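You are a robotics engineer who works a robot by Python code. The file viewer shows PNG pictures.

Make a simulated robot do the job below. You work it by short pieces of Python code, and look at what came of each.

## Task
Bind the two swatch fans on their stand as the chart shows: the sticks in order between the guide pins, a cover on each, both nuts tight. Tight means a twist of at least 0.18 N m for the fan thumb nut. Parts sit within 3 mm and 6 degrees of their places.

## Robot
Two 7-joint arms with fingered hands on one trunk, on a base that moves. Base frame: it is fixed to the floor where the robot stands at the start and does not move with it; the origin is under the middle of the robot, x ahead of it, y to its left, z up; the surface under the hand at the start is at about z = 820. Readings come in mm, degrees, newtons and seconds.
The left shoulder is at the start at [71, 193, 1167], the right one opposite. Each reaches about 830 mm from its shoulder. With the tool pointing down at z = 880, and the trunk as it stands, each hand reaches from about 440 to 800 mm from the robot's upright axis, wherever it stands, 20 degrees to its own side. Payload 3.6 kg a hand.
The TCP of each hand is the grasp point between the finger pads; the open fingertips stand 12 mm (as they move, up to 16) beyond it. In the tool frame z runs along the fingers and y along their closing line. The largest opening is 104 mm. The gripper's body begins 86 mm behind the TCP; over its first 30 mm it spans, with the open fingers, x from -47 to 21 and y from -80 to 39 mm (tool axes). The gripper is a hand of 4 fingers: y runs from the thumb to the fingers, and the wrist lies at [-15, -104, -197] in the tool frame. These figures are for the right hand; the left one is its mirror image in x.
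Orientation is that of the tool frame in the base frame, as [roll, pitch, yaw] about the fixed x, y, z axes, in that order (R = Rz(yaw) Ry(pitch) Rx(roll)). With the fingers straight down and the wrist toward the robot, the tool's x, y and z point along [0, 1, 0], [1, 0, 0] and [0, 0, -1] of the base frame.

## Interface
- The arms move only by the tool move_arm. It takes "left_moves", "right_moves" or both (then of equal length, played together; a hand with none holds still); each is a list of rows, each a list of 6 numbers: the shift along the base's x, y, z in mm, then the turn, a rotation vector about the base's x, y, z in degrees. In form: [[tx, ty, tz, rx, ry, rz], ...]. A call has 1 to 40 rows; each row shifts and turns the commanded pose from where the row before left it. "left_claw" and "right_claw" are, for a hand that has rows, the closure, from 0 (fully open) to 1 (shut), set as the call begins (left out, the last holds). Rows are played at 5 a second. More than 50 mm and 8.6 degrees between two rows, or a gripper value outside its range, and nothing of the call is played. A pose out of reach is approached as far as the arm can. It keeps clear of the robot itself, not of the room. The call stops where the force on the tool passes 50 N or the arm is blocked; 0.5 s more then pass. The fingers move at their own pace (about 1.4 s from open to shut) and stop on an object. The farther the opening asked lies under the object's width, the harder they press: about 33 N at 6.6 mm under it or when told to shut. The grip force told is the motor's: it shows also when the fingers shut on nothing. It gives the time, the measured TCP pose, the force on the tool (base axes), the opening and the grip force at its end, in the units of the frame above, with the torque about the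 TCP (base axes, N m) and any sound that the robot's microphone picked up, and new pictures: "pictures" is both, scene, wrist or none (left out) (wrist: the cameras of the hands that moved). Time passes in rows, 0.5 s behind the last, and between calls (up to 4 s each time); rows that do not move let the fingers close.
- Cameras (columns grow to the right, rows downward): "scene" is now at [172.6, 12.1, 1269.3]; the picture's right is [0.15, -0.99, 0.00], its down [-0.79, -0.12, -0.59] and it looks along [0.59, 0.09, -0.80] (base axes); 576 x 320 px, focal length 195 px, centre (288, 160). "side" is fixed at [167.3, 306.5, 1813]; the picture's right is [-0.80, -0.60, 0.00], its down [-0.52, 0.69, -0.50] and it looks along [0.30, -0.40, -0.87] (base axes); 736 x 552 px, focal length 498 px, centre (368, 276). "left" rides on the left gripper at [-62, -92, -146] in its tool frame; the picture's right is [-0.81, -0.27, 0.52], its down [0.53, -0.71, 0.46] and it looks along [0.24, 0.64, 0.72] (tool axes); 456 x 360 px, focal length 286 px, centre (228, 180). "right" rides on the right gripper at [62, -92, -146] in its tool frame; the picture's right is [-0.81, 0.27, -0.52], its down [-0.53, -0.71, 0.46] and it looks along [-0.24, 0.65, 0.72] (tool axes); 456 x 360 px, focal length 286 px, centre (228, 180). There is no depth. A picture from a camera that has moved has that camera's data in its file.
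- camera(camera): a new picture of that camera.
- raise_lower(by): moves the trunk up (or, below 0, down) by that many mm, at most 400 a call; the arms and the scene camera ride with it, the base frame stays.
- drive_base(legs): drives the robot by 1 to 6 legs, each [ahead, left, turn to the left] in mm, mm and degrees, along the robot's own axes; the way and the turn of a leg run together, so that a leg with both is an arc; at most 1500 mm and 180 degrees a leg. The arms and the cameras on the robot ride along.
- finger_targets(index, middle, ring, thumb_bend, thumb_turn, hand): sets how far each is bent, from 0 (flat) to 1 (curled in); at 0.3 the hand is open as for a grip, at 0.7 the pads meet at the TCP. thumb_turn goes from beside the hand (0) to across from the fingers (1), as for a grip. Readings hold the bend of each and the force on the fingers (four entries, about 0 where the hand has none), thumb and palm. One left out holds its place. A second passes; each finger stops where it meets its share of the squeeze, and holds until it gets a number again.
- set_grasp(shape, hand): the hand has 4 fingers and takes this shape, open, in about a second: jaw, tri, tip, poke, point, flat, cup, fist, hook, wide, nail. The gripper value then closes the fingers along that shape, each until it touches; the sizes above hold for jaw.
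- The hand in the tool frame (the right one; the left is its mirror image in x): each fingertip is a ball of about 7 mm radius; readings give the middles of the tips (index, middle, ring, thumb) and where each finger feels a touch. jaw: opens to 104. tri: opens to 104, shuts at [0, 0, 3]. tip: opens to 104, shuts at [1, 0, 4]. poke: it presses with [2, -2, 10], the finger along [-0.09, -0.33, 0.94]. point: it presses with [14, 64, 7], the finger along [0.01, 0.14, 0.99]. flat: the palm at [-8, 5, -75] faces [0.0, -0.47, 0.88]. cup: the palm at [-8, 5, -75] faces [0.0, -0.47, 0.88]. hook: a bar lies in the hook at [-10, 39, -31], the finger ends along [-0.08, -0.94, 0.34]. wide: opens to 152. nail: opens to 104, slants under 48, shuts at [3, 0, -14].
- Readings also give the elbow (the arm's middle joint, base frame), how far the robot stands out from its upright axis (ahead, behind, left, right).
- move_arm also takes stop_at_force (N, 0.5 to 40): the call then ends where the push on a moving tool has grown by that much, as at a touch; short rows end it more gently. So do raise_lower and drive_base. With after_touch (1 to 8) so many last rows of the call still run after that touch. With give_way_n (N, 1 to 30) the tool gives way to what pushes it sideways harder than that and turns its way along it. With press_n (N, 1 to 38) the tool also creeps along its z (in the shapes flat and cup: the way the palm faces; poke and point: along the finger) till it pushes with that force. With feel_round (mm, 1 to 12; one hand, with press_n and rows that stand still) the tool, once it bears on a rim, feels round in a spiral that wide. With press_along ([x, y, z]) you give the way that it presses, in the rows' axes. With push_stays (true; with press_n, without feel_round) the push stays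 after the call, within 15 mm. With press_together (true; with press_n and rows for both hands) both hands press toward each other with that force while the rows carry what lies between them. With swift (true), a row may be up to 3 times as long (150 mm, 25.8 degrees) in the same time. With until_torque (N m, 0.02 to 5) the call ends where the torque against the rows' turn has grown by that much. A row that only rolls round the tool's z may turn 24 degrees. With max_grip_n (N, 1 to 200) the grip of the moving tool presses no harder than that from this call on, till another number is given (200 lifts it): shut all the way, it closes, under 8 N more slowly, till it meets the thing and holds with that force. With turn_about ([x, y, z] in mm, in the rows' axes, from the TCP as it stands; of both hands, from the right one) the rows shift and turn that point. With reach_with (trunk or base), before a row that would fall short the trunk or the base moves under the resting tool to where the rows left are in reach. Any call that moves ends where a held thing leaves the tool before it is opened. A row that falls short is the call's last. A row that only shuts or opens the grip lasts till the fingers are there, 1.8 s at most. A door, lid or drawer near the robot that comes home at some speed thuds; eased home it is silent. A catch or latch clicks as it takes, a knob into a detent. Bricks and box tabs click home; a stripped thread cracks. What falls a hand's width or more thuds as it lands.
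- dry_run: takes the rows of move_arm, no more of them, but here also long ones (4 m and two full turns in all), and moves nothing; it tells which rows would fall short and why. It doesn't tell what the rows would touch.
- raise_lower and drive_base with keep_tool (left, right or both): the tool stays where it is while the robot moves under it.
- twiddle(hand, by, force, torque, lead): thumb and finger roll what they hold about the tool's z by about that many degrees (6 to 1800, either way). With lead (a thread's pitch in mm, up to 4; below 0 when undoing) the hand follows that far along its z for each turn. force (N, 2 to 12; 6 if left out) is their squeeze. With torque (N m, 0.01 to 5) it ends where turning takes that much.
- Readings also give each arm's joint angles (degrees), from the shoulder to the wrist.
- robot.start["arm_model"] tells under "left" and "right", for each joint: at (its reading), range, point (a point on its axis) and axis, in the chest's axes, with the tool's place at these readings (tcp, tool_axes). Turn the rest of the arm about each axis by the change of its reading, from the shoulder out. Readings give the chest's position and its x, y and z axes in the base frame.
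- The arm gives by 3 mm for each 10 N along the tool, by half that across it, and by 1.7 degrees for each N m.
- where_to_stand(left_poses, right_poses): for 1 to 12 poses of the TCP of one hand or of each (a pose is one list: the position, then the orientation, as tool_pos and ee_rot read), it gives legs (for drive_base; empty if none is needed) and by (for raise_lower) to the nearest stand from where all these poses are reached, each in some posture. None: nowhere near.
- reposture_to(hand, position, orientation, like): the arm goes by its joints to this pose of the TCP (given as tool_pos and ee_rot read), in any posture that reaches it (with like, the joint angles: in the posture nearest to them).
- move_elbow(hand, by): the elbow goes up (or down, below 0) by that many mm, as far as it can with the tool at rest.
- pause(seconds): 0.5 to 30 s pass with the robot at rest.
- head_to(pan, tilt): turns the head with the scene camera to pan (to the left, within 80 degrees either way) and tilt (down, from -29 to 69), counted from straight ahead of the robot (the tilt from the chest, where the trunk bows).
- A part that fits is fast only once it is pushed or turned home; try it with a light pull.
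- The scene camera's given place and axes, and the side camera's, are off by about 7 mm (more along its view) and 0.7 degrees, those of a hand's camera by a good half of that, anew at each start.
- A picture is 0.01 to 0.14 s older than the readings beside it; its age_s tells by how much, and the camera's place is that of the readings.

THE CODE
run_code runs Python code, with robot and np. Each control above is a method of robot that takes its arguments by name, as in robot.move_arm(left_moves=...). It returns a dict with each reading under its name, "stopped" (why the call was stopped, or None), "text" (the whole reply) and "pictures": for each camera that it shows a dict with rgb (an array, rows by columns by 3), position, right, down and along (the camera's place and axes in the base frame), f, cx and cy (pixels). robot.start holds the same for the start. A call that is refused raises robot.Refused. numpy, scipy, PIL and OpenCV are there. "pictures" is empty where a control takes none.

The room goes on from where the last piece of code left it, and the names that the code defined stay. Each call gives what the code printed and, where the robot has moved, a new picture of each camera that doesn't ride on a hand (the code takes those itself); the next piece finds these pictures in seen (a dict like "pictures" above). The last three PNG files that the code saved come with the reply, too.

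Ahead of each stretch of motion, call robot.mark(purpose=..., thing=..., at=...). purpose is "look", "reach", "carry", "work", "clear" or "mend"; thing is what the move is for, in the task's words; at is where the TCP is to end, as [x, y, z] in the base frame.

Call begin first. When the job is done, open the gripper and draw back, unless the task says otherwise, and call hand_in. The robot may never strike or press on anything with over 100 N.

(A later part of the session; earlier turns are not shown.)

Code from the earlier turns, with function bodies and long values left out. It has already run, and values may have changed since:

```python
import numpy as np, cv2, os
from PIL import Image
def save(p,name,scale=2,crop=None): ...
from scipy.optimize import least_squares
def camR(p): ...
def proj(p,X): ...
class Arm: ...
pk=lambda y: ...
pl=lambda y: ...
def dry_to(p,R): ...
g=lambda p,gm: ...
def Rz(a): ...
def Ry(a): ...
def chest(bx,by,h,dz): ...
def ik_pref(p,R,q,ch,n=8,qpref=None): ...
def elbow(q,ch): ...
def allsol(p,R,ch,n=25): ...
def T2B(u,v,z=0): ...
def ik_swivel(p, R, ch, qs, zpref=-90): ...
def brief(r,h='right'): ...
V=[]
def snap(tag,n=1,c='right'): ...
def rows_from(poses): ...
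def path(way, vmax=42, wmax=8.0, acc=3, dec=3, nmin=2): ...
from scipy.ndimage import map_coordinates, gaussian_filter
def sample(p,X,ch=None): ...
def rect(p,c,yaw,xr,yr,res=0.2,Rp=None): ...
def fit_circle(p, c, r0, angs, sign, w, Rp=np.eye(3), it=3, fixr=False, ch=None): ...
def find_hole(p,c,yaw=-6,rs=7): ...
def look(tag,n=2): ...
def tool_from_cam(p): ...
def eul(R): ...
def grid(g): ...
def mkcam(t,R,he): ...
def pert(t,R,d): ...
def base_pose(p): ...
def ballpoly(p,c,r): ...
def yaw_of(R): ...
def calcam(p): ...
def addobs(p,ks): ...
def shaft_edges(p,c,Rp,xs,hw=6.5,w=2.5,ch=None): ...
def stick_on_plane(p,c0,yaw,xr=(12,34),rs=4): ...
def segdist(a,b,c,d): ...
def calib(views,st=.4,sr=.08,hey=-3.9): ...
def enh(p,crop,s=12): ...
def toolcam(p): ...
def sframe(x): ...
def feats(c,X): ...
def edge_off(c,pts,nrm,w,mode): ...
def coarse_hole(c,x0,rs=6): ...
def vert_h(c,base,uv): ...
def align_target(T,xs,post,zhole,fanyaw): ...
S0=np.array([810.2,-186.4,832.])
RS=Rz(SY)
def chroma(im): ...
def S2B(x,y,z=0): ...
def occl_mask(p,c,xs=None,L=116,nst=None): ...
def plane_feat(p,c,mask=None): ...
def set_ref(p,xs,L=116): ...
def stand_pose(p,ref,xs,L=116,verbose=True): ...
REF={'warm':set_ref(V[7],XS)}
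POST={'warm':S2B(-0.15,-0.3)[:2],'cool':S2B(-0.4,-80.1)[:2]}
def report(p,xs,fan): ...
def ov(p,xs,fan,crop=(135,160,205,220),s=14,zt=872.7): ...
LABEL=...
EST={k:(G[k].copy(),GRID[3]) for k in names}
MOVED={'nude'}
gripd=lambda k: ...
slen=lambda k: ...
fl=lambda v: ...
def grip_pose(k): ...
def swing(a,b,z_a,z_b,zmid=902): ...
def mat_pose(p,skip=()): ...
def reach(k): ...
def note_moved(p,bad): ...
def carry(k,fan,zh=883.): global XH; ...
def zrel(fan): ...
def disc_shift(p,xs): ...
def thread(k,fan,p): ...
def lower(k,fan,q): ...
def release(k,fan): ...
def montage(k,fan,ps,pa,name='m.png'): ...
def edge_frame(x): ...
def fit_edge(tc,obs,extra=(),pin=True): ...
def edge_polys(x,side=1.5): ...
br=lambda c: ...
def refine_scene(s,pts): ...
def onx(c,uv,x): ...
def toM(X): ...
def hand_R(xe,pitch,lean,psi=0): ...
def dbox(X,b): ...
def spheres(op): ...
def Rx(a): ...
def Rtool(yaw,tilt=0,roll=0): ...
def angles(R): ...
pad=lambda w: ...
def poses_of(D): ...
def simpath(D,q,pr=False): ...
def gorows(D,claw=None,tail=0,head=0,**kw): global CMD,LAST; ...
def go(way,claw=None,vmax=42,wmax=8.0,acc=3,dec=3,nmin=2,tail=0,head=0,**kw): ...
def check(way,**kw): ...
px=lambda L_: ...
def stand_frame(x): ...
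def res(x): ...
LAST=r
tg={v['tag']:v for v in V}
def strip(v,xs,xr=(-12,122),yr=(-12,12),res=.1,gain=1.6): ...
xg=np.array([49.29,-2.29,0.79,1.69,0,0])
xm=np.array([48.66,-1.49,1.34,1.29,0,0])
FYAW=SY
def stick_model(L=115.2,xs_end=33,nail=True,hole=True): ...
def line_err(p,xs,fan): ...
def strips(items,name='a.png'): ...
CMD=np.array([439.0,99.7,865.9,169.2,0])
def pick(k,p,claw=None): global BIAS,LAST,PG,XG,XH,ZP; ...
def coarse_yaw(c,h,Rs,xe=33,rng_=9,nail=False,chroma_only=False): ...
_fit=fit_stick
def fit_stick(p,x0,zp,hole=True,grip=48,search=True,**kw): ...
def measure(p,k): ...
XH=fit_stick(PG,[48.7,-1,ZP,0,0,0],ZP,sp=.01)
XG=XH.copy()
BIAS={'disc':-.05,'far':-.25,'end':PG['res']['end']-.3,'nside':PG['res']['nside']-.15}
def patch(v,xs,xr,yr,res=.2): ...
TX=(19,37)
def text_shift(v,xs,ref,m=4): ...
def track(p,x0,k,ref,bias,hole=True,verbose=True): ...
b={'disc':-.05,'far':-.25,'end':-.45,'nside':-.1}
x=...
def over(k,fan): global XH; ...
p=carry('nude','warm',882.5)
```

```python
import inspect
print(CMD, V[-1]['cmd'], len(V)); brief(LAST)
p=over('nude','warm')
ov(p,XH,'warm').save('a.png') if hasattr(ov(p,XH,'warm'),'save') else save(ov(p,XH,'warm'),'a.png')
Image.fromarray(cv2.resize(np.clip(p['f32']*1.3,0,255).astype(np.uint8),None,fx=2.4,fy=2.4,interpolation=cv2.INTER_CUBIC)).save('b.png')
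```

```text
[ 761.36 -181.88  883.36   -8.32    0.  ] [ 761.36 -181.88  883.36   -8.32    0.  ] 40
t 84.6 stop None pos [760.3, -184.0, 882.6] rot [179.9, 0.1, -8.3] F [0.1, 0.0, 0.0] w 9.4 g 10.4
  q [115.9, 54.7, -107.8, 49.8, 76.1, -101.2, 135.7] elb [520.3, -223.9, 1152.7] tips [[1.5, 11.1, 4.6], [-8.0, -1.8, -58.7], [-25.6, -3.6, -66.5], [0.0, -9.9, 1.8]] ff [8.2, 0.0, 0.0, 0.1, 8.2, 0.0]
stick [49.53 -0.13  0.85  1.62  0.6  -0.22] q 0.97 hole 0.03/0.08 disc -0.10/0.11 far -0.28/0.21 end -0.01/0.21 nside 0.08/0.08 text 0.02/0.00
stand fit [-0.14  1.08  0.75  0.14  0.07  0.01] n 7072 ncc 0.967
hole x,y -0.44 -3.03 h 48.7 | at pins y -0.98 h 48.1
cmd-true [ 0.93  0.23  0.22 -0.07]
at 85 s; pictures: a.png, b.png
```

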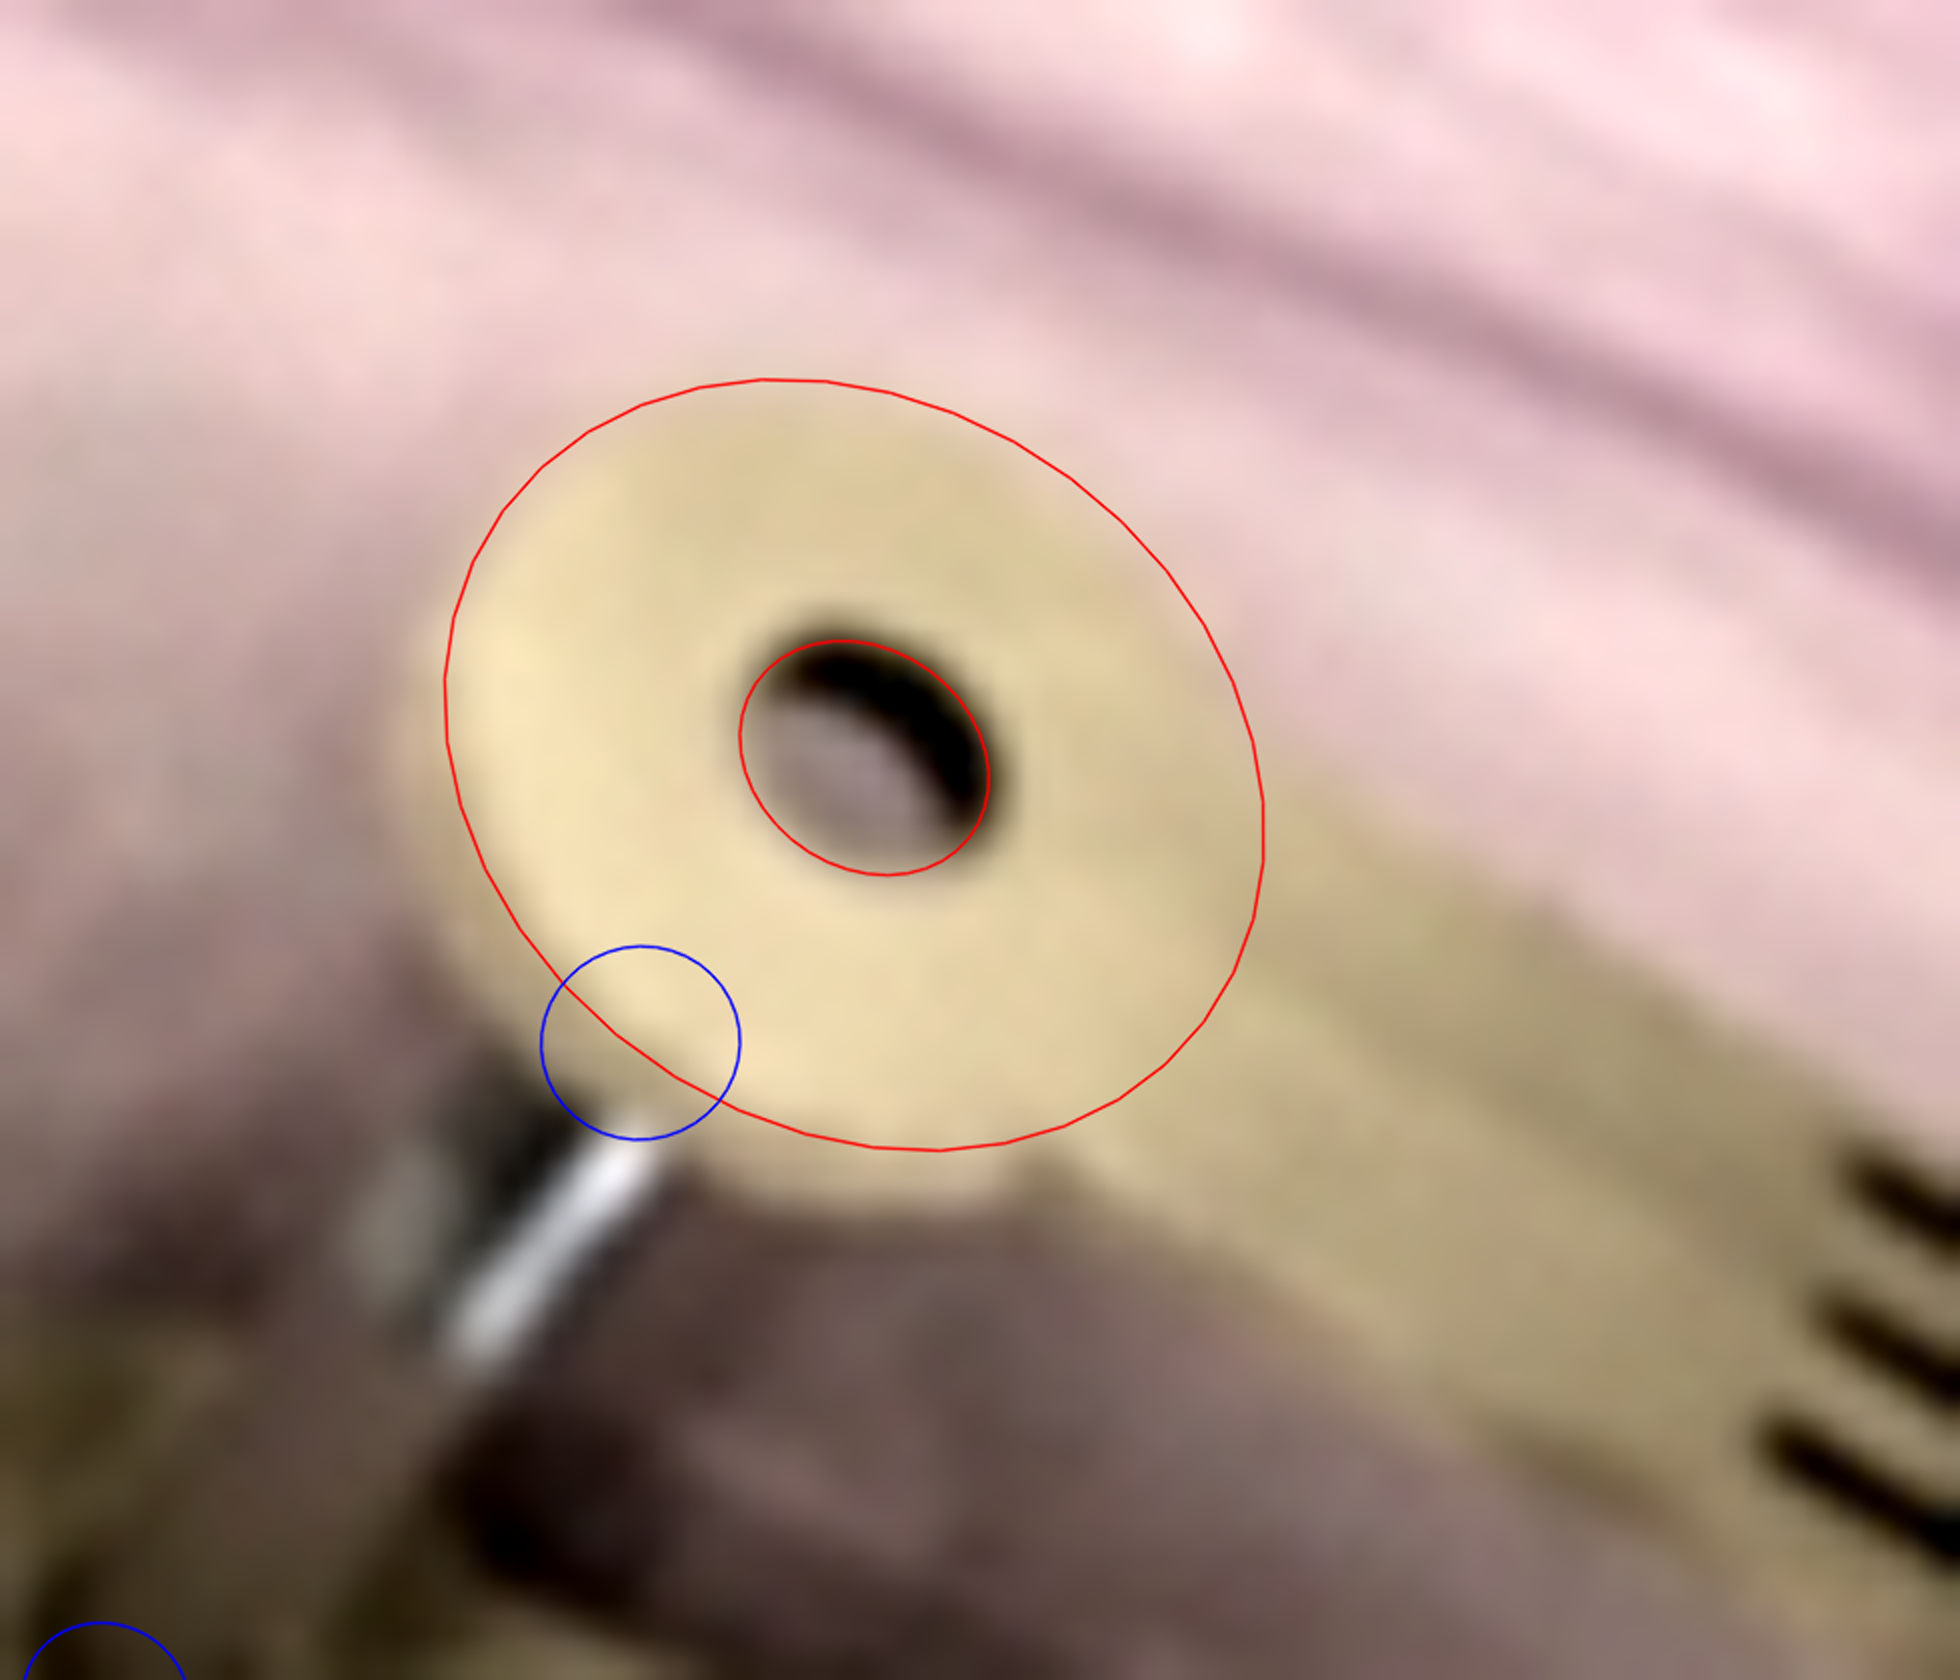

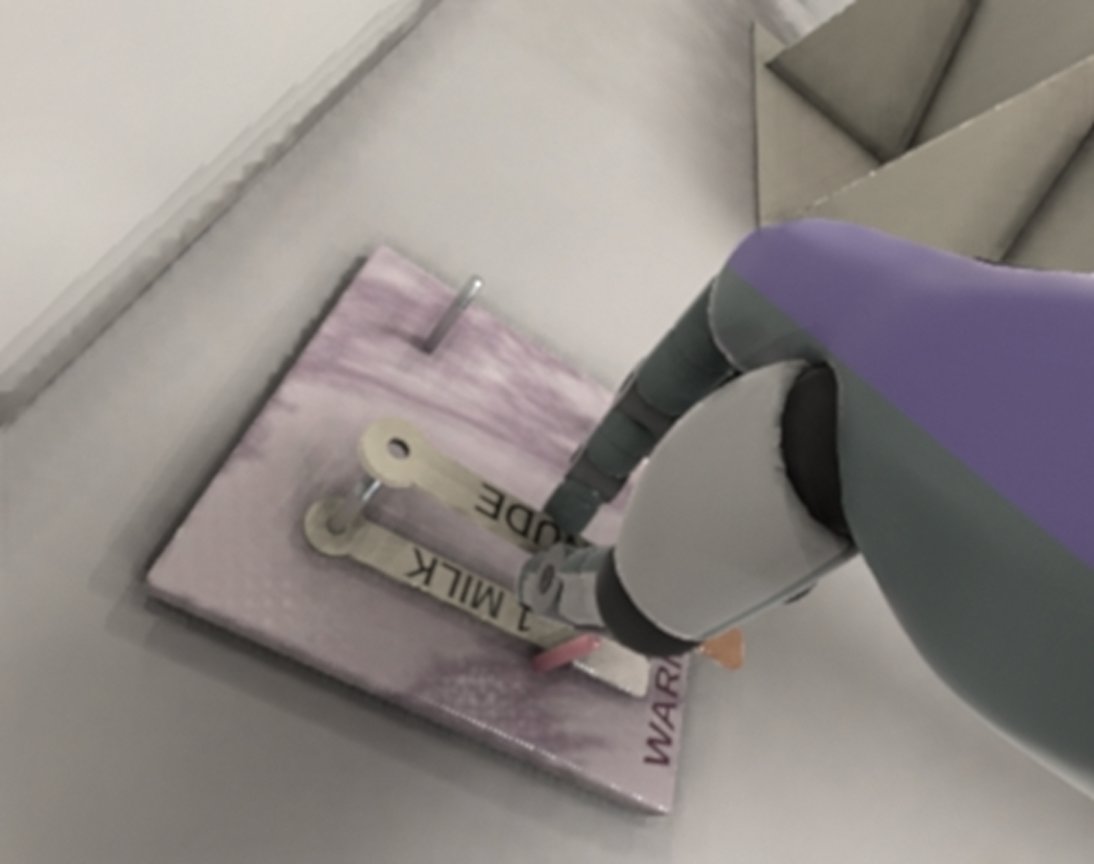

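```python
def meas(k,fan,tag,hole=True,n=3):
    global XH
    p=look(tag+'_'+k,n); calcam(p); XH=track(p,XH,k,(PG,XG,ZP),BIAS,hole=hole)
    p['ncc']=stand_pose(p,REF[fan],XH,slen(k)); p['E']=line_err(p,XH,fan)
    t,R=p['T']; p['off']=CMD[:4]-np.r_[t,yaw_of(R)]; print('cmd-true',p['off'],'F',LAST.get('right_mean force'),'w',LAST['right_width'],'ff',LAST['right_finger forces']); return p
def show(p,fan,name='a.png',s=8):
    t,R=p['T']; h,Rs=sframe(p['xs']); u=proj(p['cal'],t+R@h); x0,y0=int(u[0])-38,int(u[1])-24
    im=ov(p,p['xs'],fan,crop=(x0,y0,x0+76,y0+62),s=s)
    im=np.array(im); b=cv2.resize(np.clip(p['f32'][140:330,110:340]*1.35,0,255).astype(np.uint8),None,fx=im.shape[0]/190,fy=im.shape[0]/190,interpolation=cv2.INTER_CUBIC)
    Image.fromarray(np.hstack([im[:b.shape[0],:,:3],b[:im.shape[0]]])).save(name)
robot.mark(purpose='carry',thing=LABEL['nude'],at=fl([CMD[0],CMD[1]+2,844]))
tgt=align_target(p['T'],XH,POST['warm'],880.0,FYAW); print(tgt-CMD)
r=go([tgt],vmax=2.0,wmax=1.0,acc=2,dec=2,tail=2,stop_at_force=2); brief(r)
p=meas('nude','warm','align'); show(p,'warm')
```

```text
[ 0.54  1.67 -2.16  1.53  0.  ]
t 85.8 stop None pos [762.5, -180.2, 882.2] rot [179.9, 0.0, -6.8] F [0.0, -0.3, -0.4] w 10.9 g 10.0
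  q [115.8, 54.7, -107.9, 50.1, 75.6, -100.5, 135.0] elb [518.2, -217.9, 1150.3] tips [[0.6, 10.9, 3.3], [-8.0, -1.8, -58.7], [-25.6, -3.6, -66.5], [0.9, -11.2, 2.7]] ff [8.9, 0.1, 0.0, 0.1, 9.0, 0.0]
stick [49.8   1.29  0.78 -0.78  0.66 -0.14] q 0.96 hole 0.03/0.07 disc -0.01/0.15 far -0.22/0.20 end 0.03/0.14 nside 0.02/0.12 text 0.03/0.04
stand fit [-0.71 -0.72  0.21  0.12  0.04 -0.05] n 6947 ncc 0.964
hole x,y 1.35 -2.06 h 47.7 | at pins y 1.43 h 46.8
cmd-true [-0.15  0.77 -0.78  0.14] F [0.18, -0.22, 0.29] w 10.9 ff [8.9, 0.1, 0.0, 0.1, 9.0, 0.0]
at 86 s; pictures: scene, side, a.png
```

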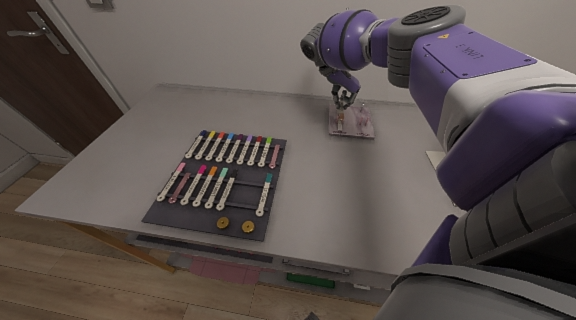

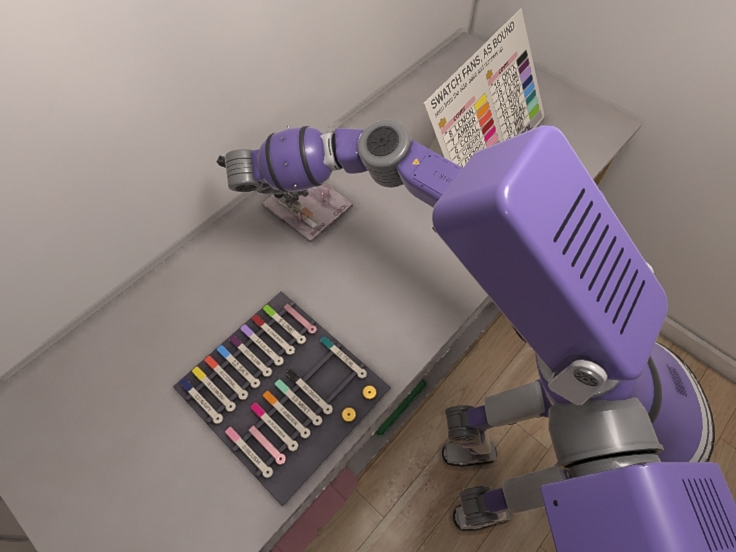

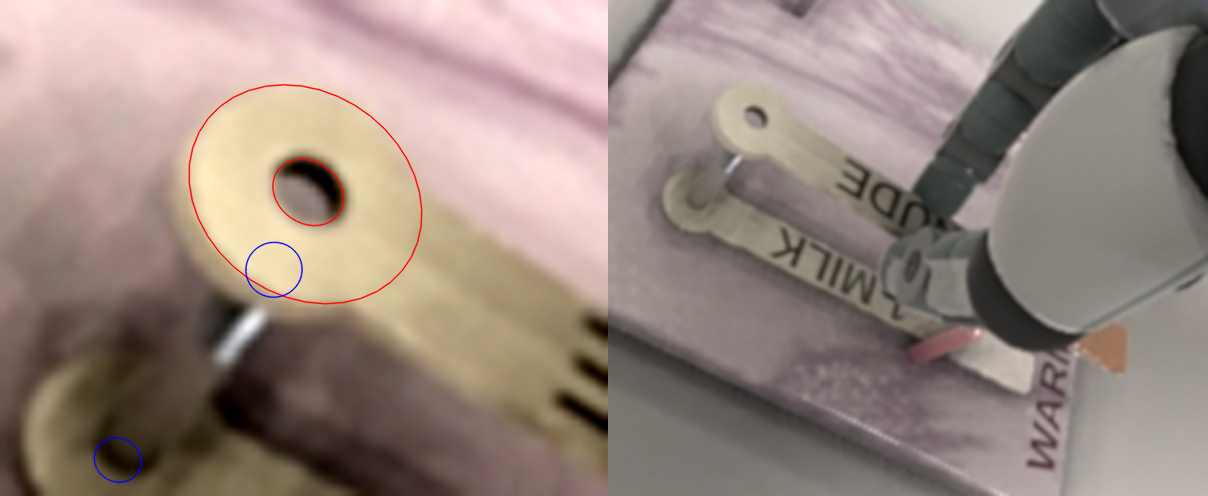

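```python
np.set_printoptions(precision=2,suppress=True,linewidth=200)
for i,v in enumerate(V):
    if 'r' in v:
        r=v['r']; print(i,v['tag'],r['t'],'xs',v.get('xs'),'w',r['right_width'],'g',r['right_grasp_force'],'tips',r['right_fingertips'][0],r['right_fingertips'][3],'ff',r['right_finger forces'][0],r['right_finger forces'][4],'age',v.get('age_s'))
print(LAST['text'])
print(V[-1]['read']['text'])
```

```text
1 hover0 10.8 xs None w 104.2 g 0.1 tips [-0.1, 57.7, 1.7] [0.1, -60.6, 2.2] ff 0.0 0.1 age 0.117
2 hover1 12.6 xs None w 20.0 g 0.2 tips [1.4, 13.3, 2.6] [0.5, -15.7, 2.3] ff 0.0 0.0 age 0.097
3 at_milk 14.5 xs None w 20.7 g 0.0 tips [0.2, 16.1, 4.6] [-0.4, -17.9, 3.1] ff 0.0 0.0 age 0.087
4 grip_milk 16.0 xs None w 9.6 g 10.0 tips [1.1, 9.8, 4.1] [-0.6, -12.0, 1.6] ff 8.7 8.7 age 0.093
5 way_warm 20.9 xs None w 9.4 g 9.8 tips [1.1, 9.8, 4.1] [-0.2, -11.6, 3.5] ff 8.6 8.6 age 0.094
6 hover_warm 22.3 xs [49.   -1.36  1.22  0.86  0.14 -0.12] w 9.3 g 10.1 tips [1.1, 9.8, 4.1] [-0.2, -11.6, 3.5] ff 8.7 8.7 age 0.099
7 hover_warm2 23.6 xs [49.48  2.6   1.19 -2.55  0.16 -0.29] w 9.3 g 10.0 tips [1.0, 10.4, 4.2] [1.9, -10.5, 2.4] ff 8.5 8.3 age 0.094
8 pre_warm 24.8 xs [49.    0.17  1.36 -0.2  -0.03 -0.14] w 9.3 g 9.5 tips [1.0, 10.4, 4.2] [0.8, -10.5, 1.8] ff 8.8 8.8 age 0.109
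9 pre_warm2 25.4 xs [49.03  0.21  1.41 -0.25 -0.09 -0.2 ] w 9.3 g 9.9 tips [1.0, 10.4, 4.2] [0.8, -10.5, 1.8] ff 8.9 8.8 age 0.094
10 on_post 26.5 xs [48.99 -0.35  1.69  0.29 -0.43 -0.17] w 9.3 g 9.7 tips [1.0, 10.4, 4.2] [0.8, -10.5, 1.8] ff 8.9 8.8 age 0.098
11 down 28.2 xs [49.14  0.4   4.3  -0.65 -3.51 -0.02] w 9.2 g 10.1 tips [1.0, 10.4, 4.2] [0.8, -10.5, 1.8] ff 8.9 9.0 age 0.105
12 after1 30.6 xs None w 16.0 g 0.0 tips [-0.8, 15.1, 4.5] [-0.1, -15.6, 2.7] ff 0.0 0.0 age 0.114
13 hover_nude 36.0 xs None w 18.3 g 0.1 tips [-0.4, 16.2, 3.6] [-1.5, -16.9, 3.4] ff 0.0 0.0 age 0.117
14 hover_nude2 36.0 xs None w 18.3 g 0.1 tips [-0.4, 16.2, 3.6] [-1.5, -16.9, 3.4] ff 0.0 0.0 age 0.117
15 hover_nude3 36.5 xs None w 18.3 g 0.0 tips [-0.4, 16.2, 3.6] [-1.5, -16.9, 3.4] ff 0.0 0.0 age 0.095
16 grip_nude 39.2 xs None w 10.2 g 9.3 tips [1.6, 10.6, 2.6] [0.1, -11.9, 2.8] ff 8.3 8.3 age 0.112
17 over_nude 45.0 xs [49.64 -2.14  0.6   1.86  0.24 -0.15] w 8.7 g 10.0 tips [0.6, 10.1, 3.6] [0.1, -11.9, 2.8] ff 8.3 8.3 age 0.1
18 on_nude 46.5 xs [49.71 -2.44  1.26  2.16 -0.54 -0.11] w 8.7 g 10.2 tips [0.6, 10.1, 3.6] [0.1, -11.9, 2.8] ff 8.2 8.5 age 0.106
19 stop 47.7 xs None w 6.6 g 9.7 tips [2.3, 3.1, 2.1] [-0.2, -5.6, 1.5] ff 0.0 0.0 age 0.113
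20 mishap 48.7 xs None w 0.0 g 5.8 tips [1.9, 2.8, 3.5] [-0.3, -5.7, 2.1] ff 6.2 6.4 age 0.117
21 lifted 50.8 xs None w 0.0 g 9.8 tips [2.3, 1.0, 3.0] [-1.2, -5.5, 3.2] ff 12.5 11.3 age 0.092
22 mid 53.9 xs None w 0.0 g 9.5 tips [2.4, -2.6, 2.1] [-6.6, 0.1, 1.4] ff 4.7 0.0 age 0.103
23 mid2 53.9 xs None w 0.0 g 9.5 tips [2.4, -2.6, 2.1] [-6.6, 0.1, 1.4] ff 4.7 0.0 age 0.103
24 tbl0 55.6 xs None w 0.0 g 10.2 tips [2.4, -2.6, 2.1] [-7.6, 0.3, 1.0] ff 4.6 0.0 age 0.106
25 tbl1 58.0 xs None w 0.0 g 9.8 tips [2.4, -2.6, 2.1] [-7.6, 0.3, 1.0] ff 4.5 0.2 age 0.115
26 tbl2 59.7 xs None w 7.9 g 0.2 tips [1.5, 11.1, 3.7] [0.0, -12.0, 3.0] ff 0.0 0.0 age 0.115
27 tbl3 59.7 xs None w 7.9 g 0.2 tips [1.5, 11.1, 3.7] [0.0, -12.0, 3.0] ff 0.0 0.0 age 0.115
28 tbl4 62.1 xs None w 8.3 g 0.1 tips [1.5, 11.1, 3.7] [0.0, -12.0, 3.0] ff 0.0 0.0 age 0.09
29 tbl5 63.2 xs None w 0.0 g 3.7 tips [1.6, 6.6, 3.5] [0.0, -6.8, 3.2] ff 5.2 4.7 age 0.094
30 rail0 66.4 xs None w 0.0 g 4.9 tips [0.9, 7.1, 4.9] [0.0, -6.8, 3.2] ff 4.4 4.5 age 0.09
31 rail1 67.9 xs None w 0.0 g 4.4 tips [0.9, 7.1, 4.9] [0.0, -6.8, 3.2] ff 4.5 4.5 age 0.095
32 rail2 69.8 xs None w 28.1 g 0.1 tips [0.3, 20.8, 3.4] [0.4, -20.3, 2.8] ff 0.0 1.9 age 0.102
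33 hover_nude4 71.8 xs None w 27.7 g 0.0 tips [0.3, 20.8, 3.4] [-0.7, -21.9, 3.1] ff 0.1 0.0 age 0.109
34 grip_nude 74.3 xs [48.06 -3.39  3.36  2.59 -0.    1.41] w 11.6 g 6.5 tips [0.9, 9.5, 2.0] [0.7, -11.8, 1.9] ff 5.5 5.8 age 0.095
35 slip 75.4 xs None w 0.0 g 1.6 tips [1.4, 7.5, 5.6] [-0.7, -7.7, 2.6] ff 0.0 0.0 age 0.113
36 at_nude 77.0 xs None w 17.9 g 0.1 tips [0.4, 15.1, 4.0] [-0.2, -17.7, 3.7] ff 0.0 0.0 age 0.095
37 at_nude 77.5 xs None w 17.9 g 0.1 tips [0.4, 15.1, 4.0] [-0.2, -17.7, 3.7] ff 0.0 0.1 age 0.087
38 grip_nude 78.8 xs [49.   -1.51  1.38  2.93  0.    0.22] w 8.9 g 9.6 tips [0.3, 12.0, 4.0] [-0.2, -10.4, 3.2] ff 8.8 8.7 age 0.092
39 over_nude 84.6 xs [49.53 -0.12  0.86  1.59  0.59 -0.19] w 9.4 g 10.4 tips [1.5, 11.1, 4.6] [0.0, -9.9, 1.8] ff 8.2 8.2 age 0.114
40 over_nude 84.6 xs [49.53 -0.13  0.85  1.62  0.6  -0.22] w 9.4 g 10.4 tips [1.5, 11.1, 4.6] [0.0, -9.9, 1.8] ff 8.2 8.2 age 0.114
41 align_nude 85.8 xs [49.8   1.29  0.78 -0.78  0.66 -0.14] w 10.9 g 10.0 tips [0.6, 10.9, 3.3] [0.9, -11.2, 2.7] ff 8.9 9.0 age 0.118
t: 85.8
left_tool_pos: [164.4, 467.4, 1017.1]
left_ee_rot: [-179.9, 0.0, 132.7]
left_ft_force: [-0.2, 0.7, -1.0]
left_mean force: [0.3, -0.19, -0.03]
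left_wrist_torque: [0.01, 0.0, -0.01]
left_width: 103.4
left_grasp_force: 0.1
left_shape: jaw
left_bend: [0.3, 0.3, 0.3, 0.3, 0.97]
left_finger forces: [0.1, 0.0, 0.1, 0.0, 0.0, 0.0]
left_fingertips: [[-6.2, 58.3, 2.6], [11.0, 58.2, 4.3], [28.7, 59.8, 0.8], [0.1, -59.6, 2.6]]
left_joint angles: [61.1, 63.8, -10.9, 123.4, 60.1, -92.5, 34.3]
left_elbow: [-166.3, 375.4, 1064.2]
right_tool_pos: [762.5, -180.2, 882.2]
right_ee_rot: [179.9, 0.0, -6.8]
right_ft_force: [0.0, -0.3, -0.4]
right_mean force: [0.18, -0.22, 0.29]
right_wrist_torque: [0.01, -0.01, -0.03]
right_width: 10.9
right_grasp_force: 10.0
right_shape: tip
right_bend: [0.68, 1.0, 1.0, 0.67, 1.0]
right_finger forces: [8.9, 0.1, 0.0, 0.1, 9.0, 0.0]
right_fingertips: [[0.6, 10.9, 3.3], [-8.0, -1.8, -58.7], [-25.6, -3.6, -66.5], [0.9, -11.2, 2.7]]
right_touch: [[0.7, 6.2, 2.4], -, -, [1.3, -6.1, 3.6]]
right_joint angles: [115.8, 54.7, -107.9, 50.1, 75.6, -100.5, 135.0]
right_elbow: [518.2, -217.9, 1150.3]
right joints allow a turn about the tool's z of: [20.0, -190.0]
trunk travel left (down, up): [-398.0, 138.0]
robot x, y, heading: [25.9, -85.1, 42.7]
stands out: [617.0, 260.0, 548.0, 610.0]
chest position: [64.4, -52.3, 1177.8]
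chest axes: [[0.6469, 0.5995, -0.4712], [-0.6797, 0.7335, 0.0], [0.3457, 0.3203, 0.882]]
head pan, tilt: [-39.9, 50.0]
taken
at 86 s; pictures: none, as the robot has not moved
```

```python
tgt=align_target(p['T'],XH,POST['warm'],879.0,FYAW); print(tgt-CMD)
r=go([tgt],vmax=2.0,wmax=1.5,acc=2,dec=2,tail=2); brief(r)
p=meas('nude','warm','align'); show(p,'warm')
```

```text
[-1.44 -0.08 -2.16  2.61  0.  ]
t 86.9 stop None pos [759.4, -179.7, 878.8] rot [179.9, 0.0, -4.1] F [-0.4, 0.1, 0.4] w 10.9 g 9.8
  q [116.0, 56.3, -108.0, 53.8, 74.5, -99.7, 134.7] elb [519.4, -228.9, 1153.2] tips [[0.6, 10.9, 3.3], [-8.0, -1.8, -58.7], [-25.6, -3.6, -66.5], [0.9, -11.2, 2.7]] ff [9.0, 0.0, 0.0, 0.0, 8.9, 0.0]
stick [49.78  1.28  0.78 -0.76  0.66 -0.12] q 0.97 hole 0.01/0.03 disc 0.01/0.15 far -0.25/0.23 end 0.04/0.16 nside 0.00/0.10 text 0.03/0.03
stand fit [-0.06 -0.88  1.07  0.17  0.03  0.  ] n 6909 ncc 0.955
hole x,y -0.82 0.29 h 45.0 | at pins y -0.01 h 44.1
cmd-true [ 0.66  0.6  -0.24 -0.07] F [-0.25, -0.09, 0.32] w 10.9 ff [9.0, 0.0, 0.0, 0.0, 8.9, 0.0]
at 87 s; pictures: scene, side, a.png
```

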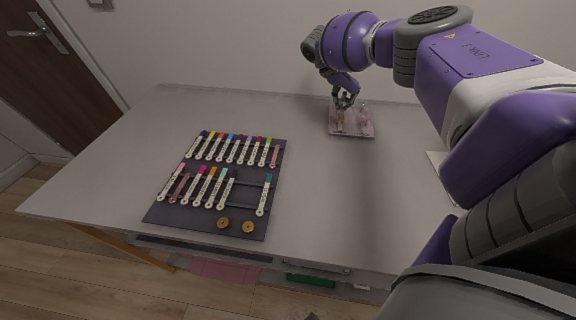

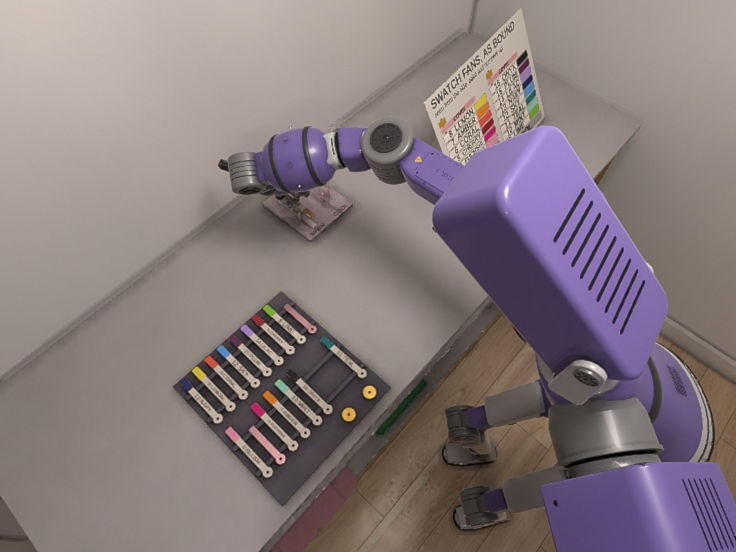

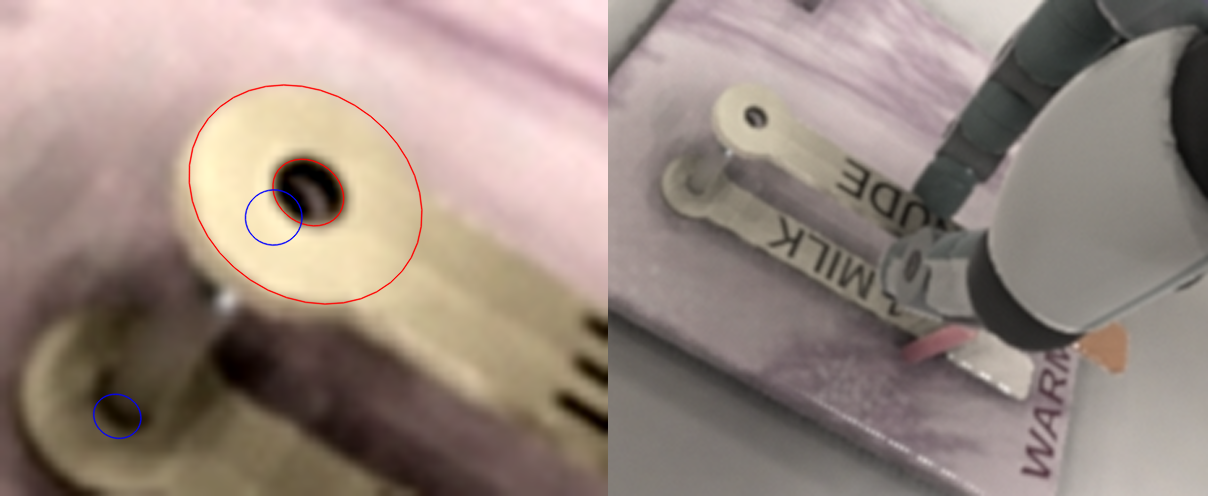

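```python
a=align_target(p['T'],XH,POST['warm'],877.0,FYAW); b=align_target(p['T'],XH,POST['warm'],870.5,FYAW); print(a-CMD,b-CMD)
r=go([a,b],vmax=2.2,wmax=1.5,acc=1,dec=1,tail=2); brief(r)
p=meas('nude','warm','on',hole=False); show(p,'warm')
```

```text
[ 0.81 -0.17 -1.51 -0.23  0.  ] [ 0.81 -0.17 -8.01 -0.23  0.  ]
t 88.2 stop None pos [760.6, -180.3, 872.5] rot [179.9, 0.0, -4.3] F [-0.1, 0.0, 0.2] w 10.9 g 9.9
  q [115.0, 55.6, -107.8, 52.6, 74.6, -98.8, 134.5] elb [517.2, -223.4, 1149.3] tips [[0.6, 10.9, 3.3], [-8.0, -1.8, -58.7], [-25.6, -3.6, -66.5], [0.8, -10.9, 3.6]] ff [8.8, 0.1, 0.0, 0.0, 8.7, 0.0]
stick [49.65  2.03 -0.42 -1.66  2.08 -0.07] q 0.97 disc 0.07/0.18 far -0.23/0.30 end -0.08/0.18 nside 0.03/0.10 text 0.02/0.02
stand fit [ 0.5  -0.68  0.09  0.18  0.01  0.01] n 6806 ncc 0.951
hole x,y 0.35 -0.51 h 39.3 | at pins y 0.52 h 36.6
cmd-true [ 0.21  0.51 -1.38 -0.2 ] F [-0.11, -0.31, -0.28] w 10.9 ff [8.8, 0.1, 0.0, 0.0, 8.7, 0.0]
at 88 s; pictures: scene, side, a.png
```

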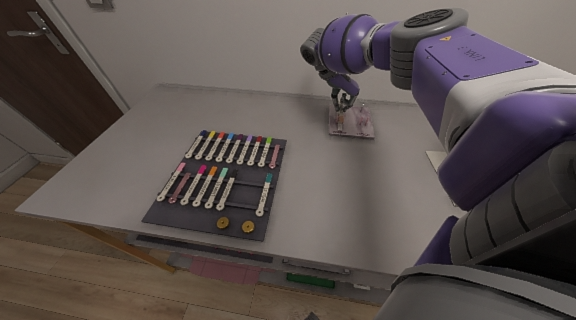

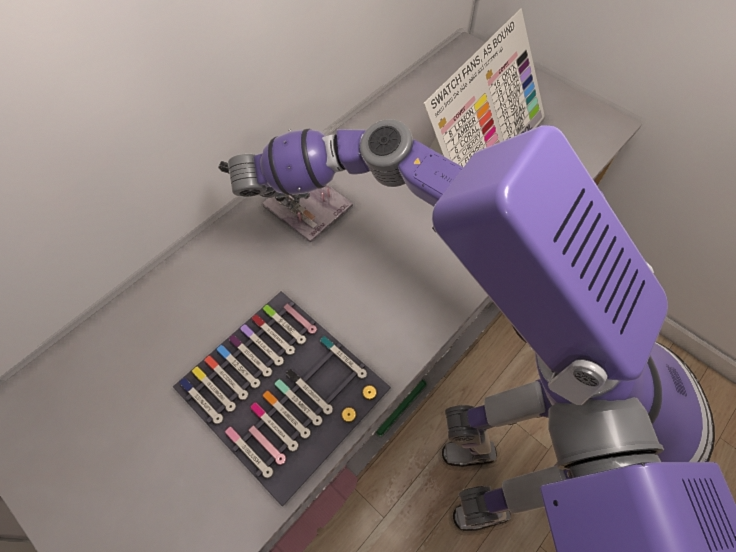

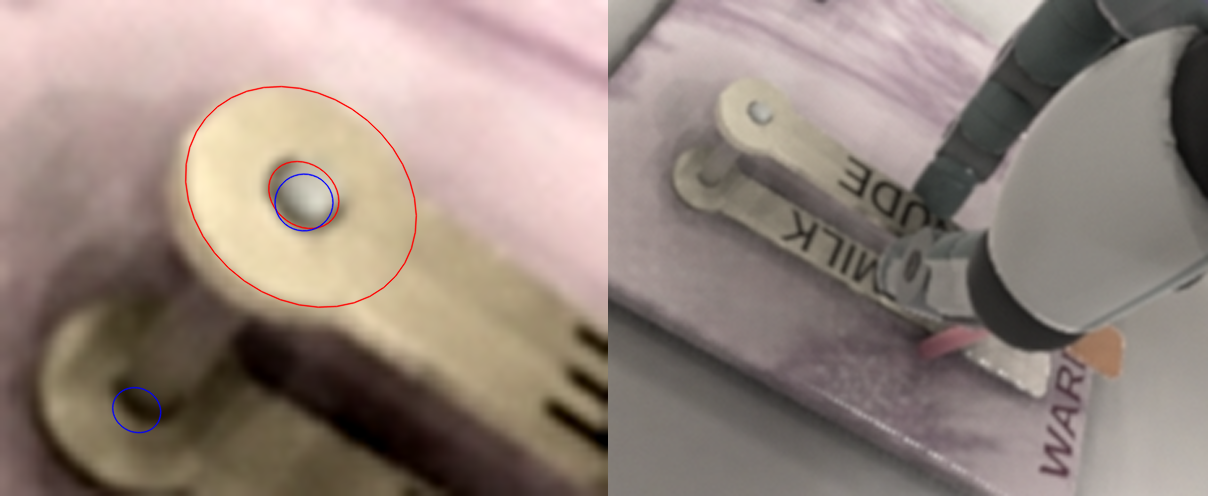

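```python
def lower(k,fan,p,zend=None):
    t,R=p['T']; zh=(t+R@sframe(XH)[0])[2]
    a=align_target(p['T'],XH,POST[fan],zh-1.2,FYAW); print('corr',a-CMD)
    z0=a[2]; zs=CMD[2]-(p['E'][1][2]-28.0); ze=zrel(fan) if zend is None else zend
    Z=[z0]; 
    while Z[-1]>ze+1e-6:
        st=1.6 if Z[-1]>zs else min(4.0,(Z[-2]-Z[-1])*1.5 if len(Z)>1 else 2.)
        Z.append(max(ze,Z[-1]-st))
    D=np.array([pad(CMD)]+[pad([a[0],a[1],z,a[3],0]) for z in Z])
    r=gorows(D,tail=1,stop_at_force=1.5); brief(r); return r
r=lower('nude','warm',p)
p=meas('nude','warm','down',hole=False); show(p,'warm')
```

```text
corr [-0.37 -0.13 -1.2   0.77  0.  ]
STOPPED stopped in row 10 (right hand): the force on the tool changed by as much as was asked; the commanded pose now lies on the row's line, as far along as the tool got
t 90.8 stop stopped in row 10 (right hand): the force on the tool changed by as much as was asked; the commanded pose now lies on the row's line, as far along as the tool got pos [760.9, -181.5, 854.6] rot [179.9, 0.0, -3.7] F [1.1, 0.0, 0.2] w 10.9 g 10.0
  q [112.5, 55.2, -107.1, 51.9, 74.3, -96.9, 134.8] elb [519.1, -222.1, 1138.1] tips [[0.6, 10.9, 3.3], [-8.0, -1.8, -58.7], [-25.6, -3.6, -66.5], [0.8, -10.9, 3.6]] ff [9.0, 0.0, 0.0, 0.0, 8.9, 0.1]
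stick [49.88  2.23 -0.95 -2.21  2.69 -0.02] q 0.98 disc 0.07/0.16 far -0.08/0.46 end -0.06/0.16 nside 0.00/0.17 text 0.01/0.02
stand fit [-0.94 -0.05  0.32  0.16  0.05 -0.04] n 6487 ncc 0.936
hole x,y -0.20 -1.00 h 22.3 | at pins y 0.05 h 18.8
cmd-true [ 0.71  1.06 -0.27  0.04] F None w 10.9 ff [9.0, 0.0, 0.0, 0.0, 8.9, 0.1]
at 91 s; pictures: scene, side, a.png
```

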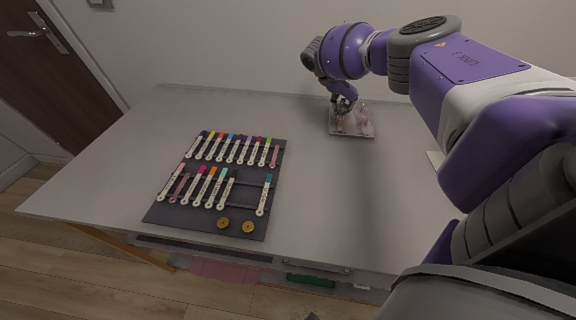

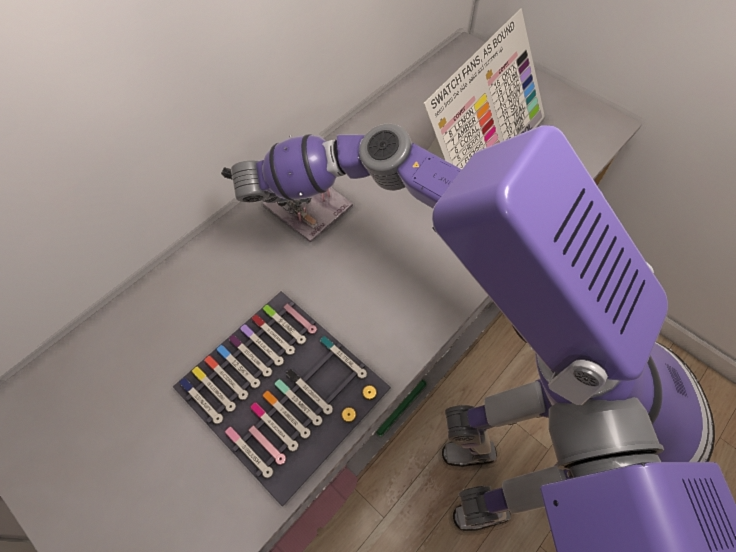

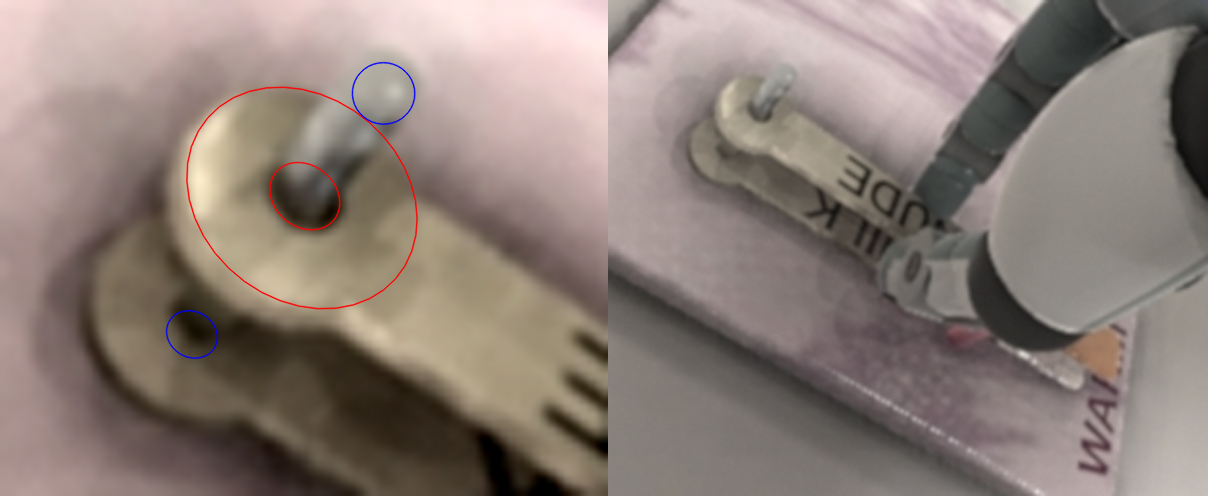

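```python
r=go([[CMD[0]+.45,CMD[1]+.3,CMD[2]-3,CMD[3]-.4,0],[CMD[0]+.45,CMD[1]+.3,844,CMD[3]-.4,0]],vmax=4,acc=1,dec=2,tail=1,stop_at_force=3); brief(r)
p=meas('nude','warm','down',hole=False); show(p,'warm')
```

```text
STOPPED stopped in row 5 (right hand): the force on the tool changed by as much as was asked; the commanded pose now lies on the row's line, as far along as the tool got
t 92.6 stop stopped in row 5 (right hand): the force on the tool changed by as much as was asked; the commanded pose now lies on the row's line, as far along as the tool got pos [760.2, -181.9, 844.8] rot [179.9, 0.0, -4.2] F [0.3, 0.6, 0.5] w 10.9 g 10.2
  q [110.8, 54.1, -106.7, 49.6, 74.7, -95.8, 134.6] elb [517.9, -217.9, 1136.1] tips [[0.6, 10.9, 3.3], [-8.0, -1.8, -58.7], [-25.6, -3.6, -66.5], [-0.1, -11.5, 3.3]] ff [8.9, 0.0, 0.0, 0.0, 9.3, 0.0]
stick [49.49  1.6   1.16 -1.35  0.22  0.12] q 0.99 disc 0.15/0.08 far 0.24/0.08 end 0.28/0.51 nside -0.09/0.17 text -0.01/0.02
stand fit [ 0.55  0.07 -0.04  0.27  0.06 -0.04] n 6327 ncc 0.923
hole x,y 0.27 -0.95 h 9.7 | at pins y -0.28 h 9.5
cmd-true [0.23 1.53 0.33 0.21] F None w 10.9 ff [8.9, 0.0, 0.0, 0.0, 9.3, 0.0]
at 93 s; pictures: scene, side, a.png
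```

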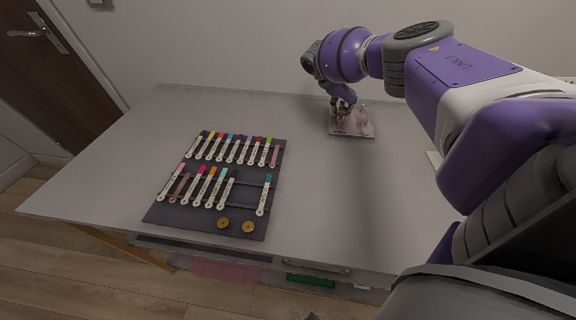

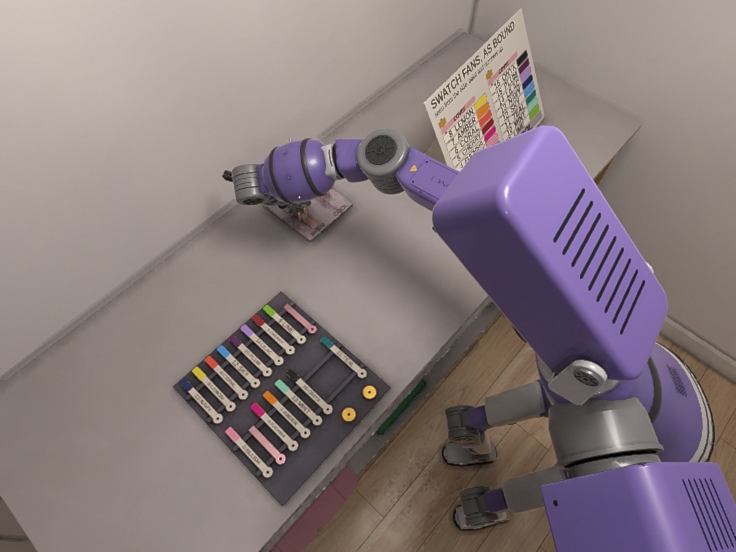

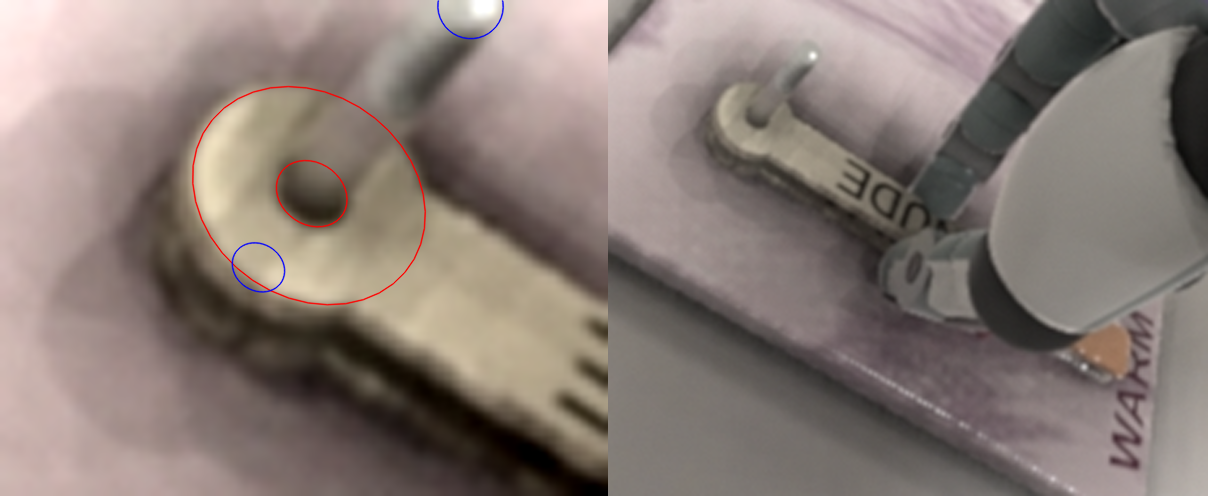

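```python
print(CMD)
pa=release('nude','warm'); brief(LAST)
def after(pa,fan,name='m.png'):
    a=cv2.resize(np.clip(pa['f32'][120:345,60:345]*1.35,0,255).astype(np.uint8),None,fx=3.2,fy=3.2,interpolation=cv2.INTER_CUBIC)
    Image.fromarray(a).save(name)
after(pa,'warm')
```

```text
[ 761.35 -180.29  844.76   -4.03    0.  ]
stand fit [ 0.08  0.26  1.35  0.07 -0.01  0.  ] n 6953 ncc 0.961
t 94.7 stop None pos [761.6, -182.9, 890.1] rot [179.9, 0.0, -4.2] F [0.4, 0.6, -0.1] w 20.5 g 0.0
  q [116.3, 57.0, -105.3, 54.4, 72.5, -101.9, 133.9] elb [516.6, -231.2, 1152.3] tips [[-0.1, 16.2, 4.0], [-9.5, -3.4, -48.8], [-25.0, -7.4, -56.6], [0.3, -16.9, 2.8]] ff [0.1, 0.0, 0.1, 0.0, 0.1, 0.1]
at 95 s; pictures: scene, side, m.png
```

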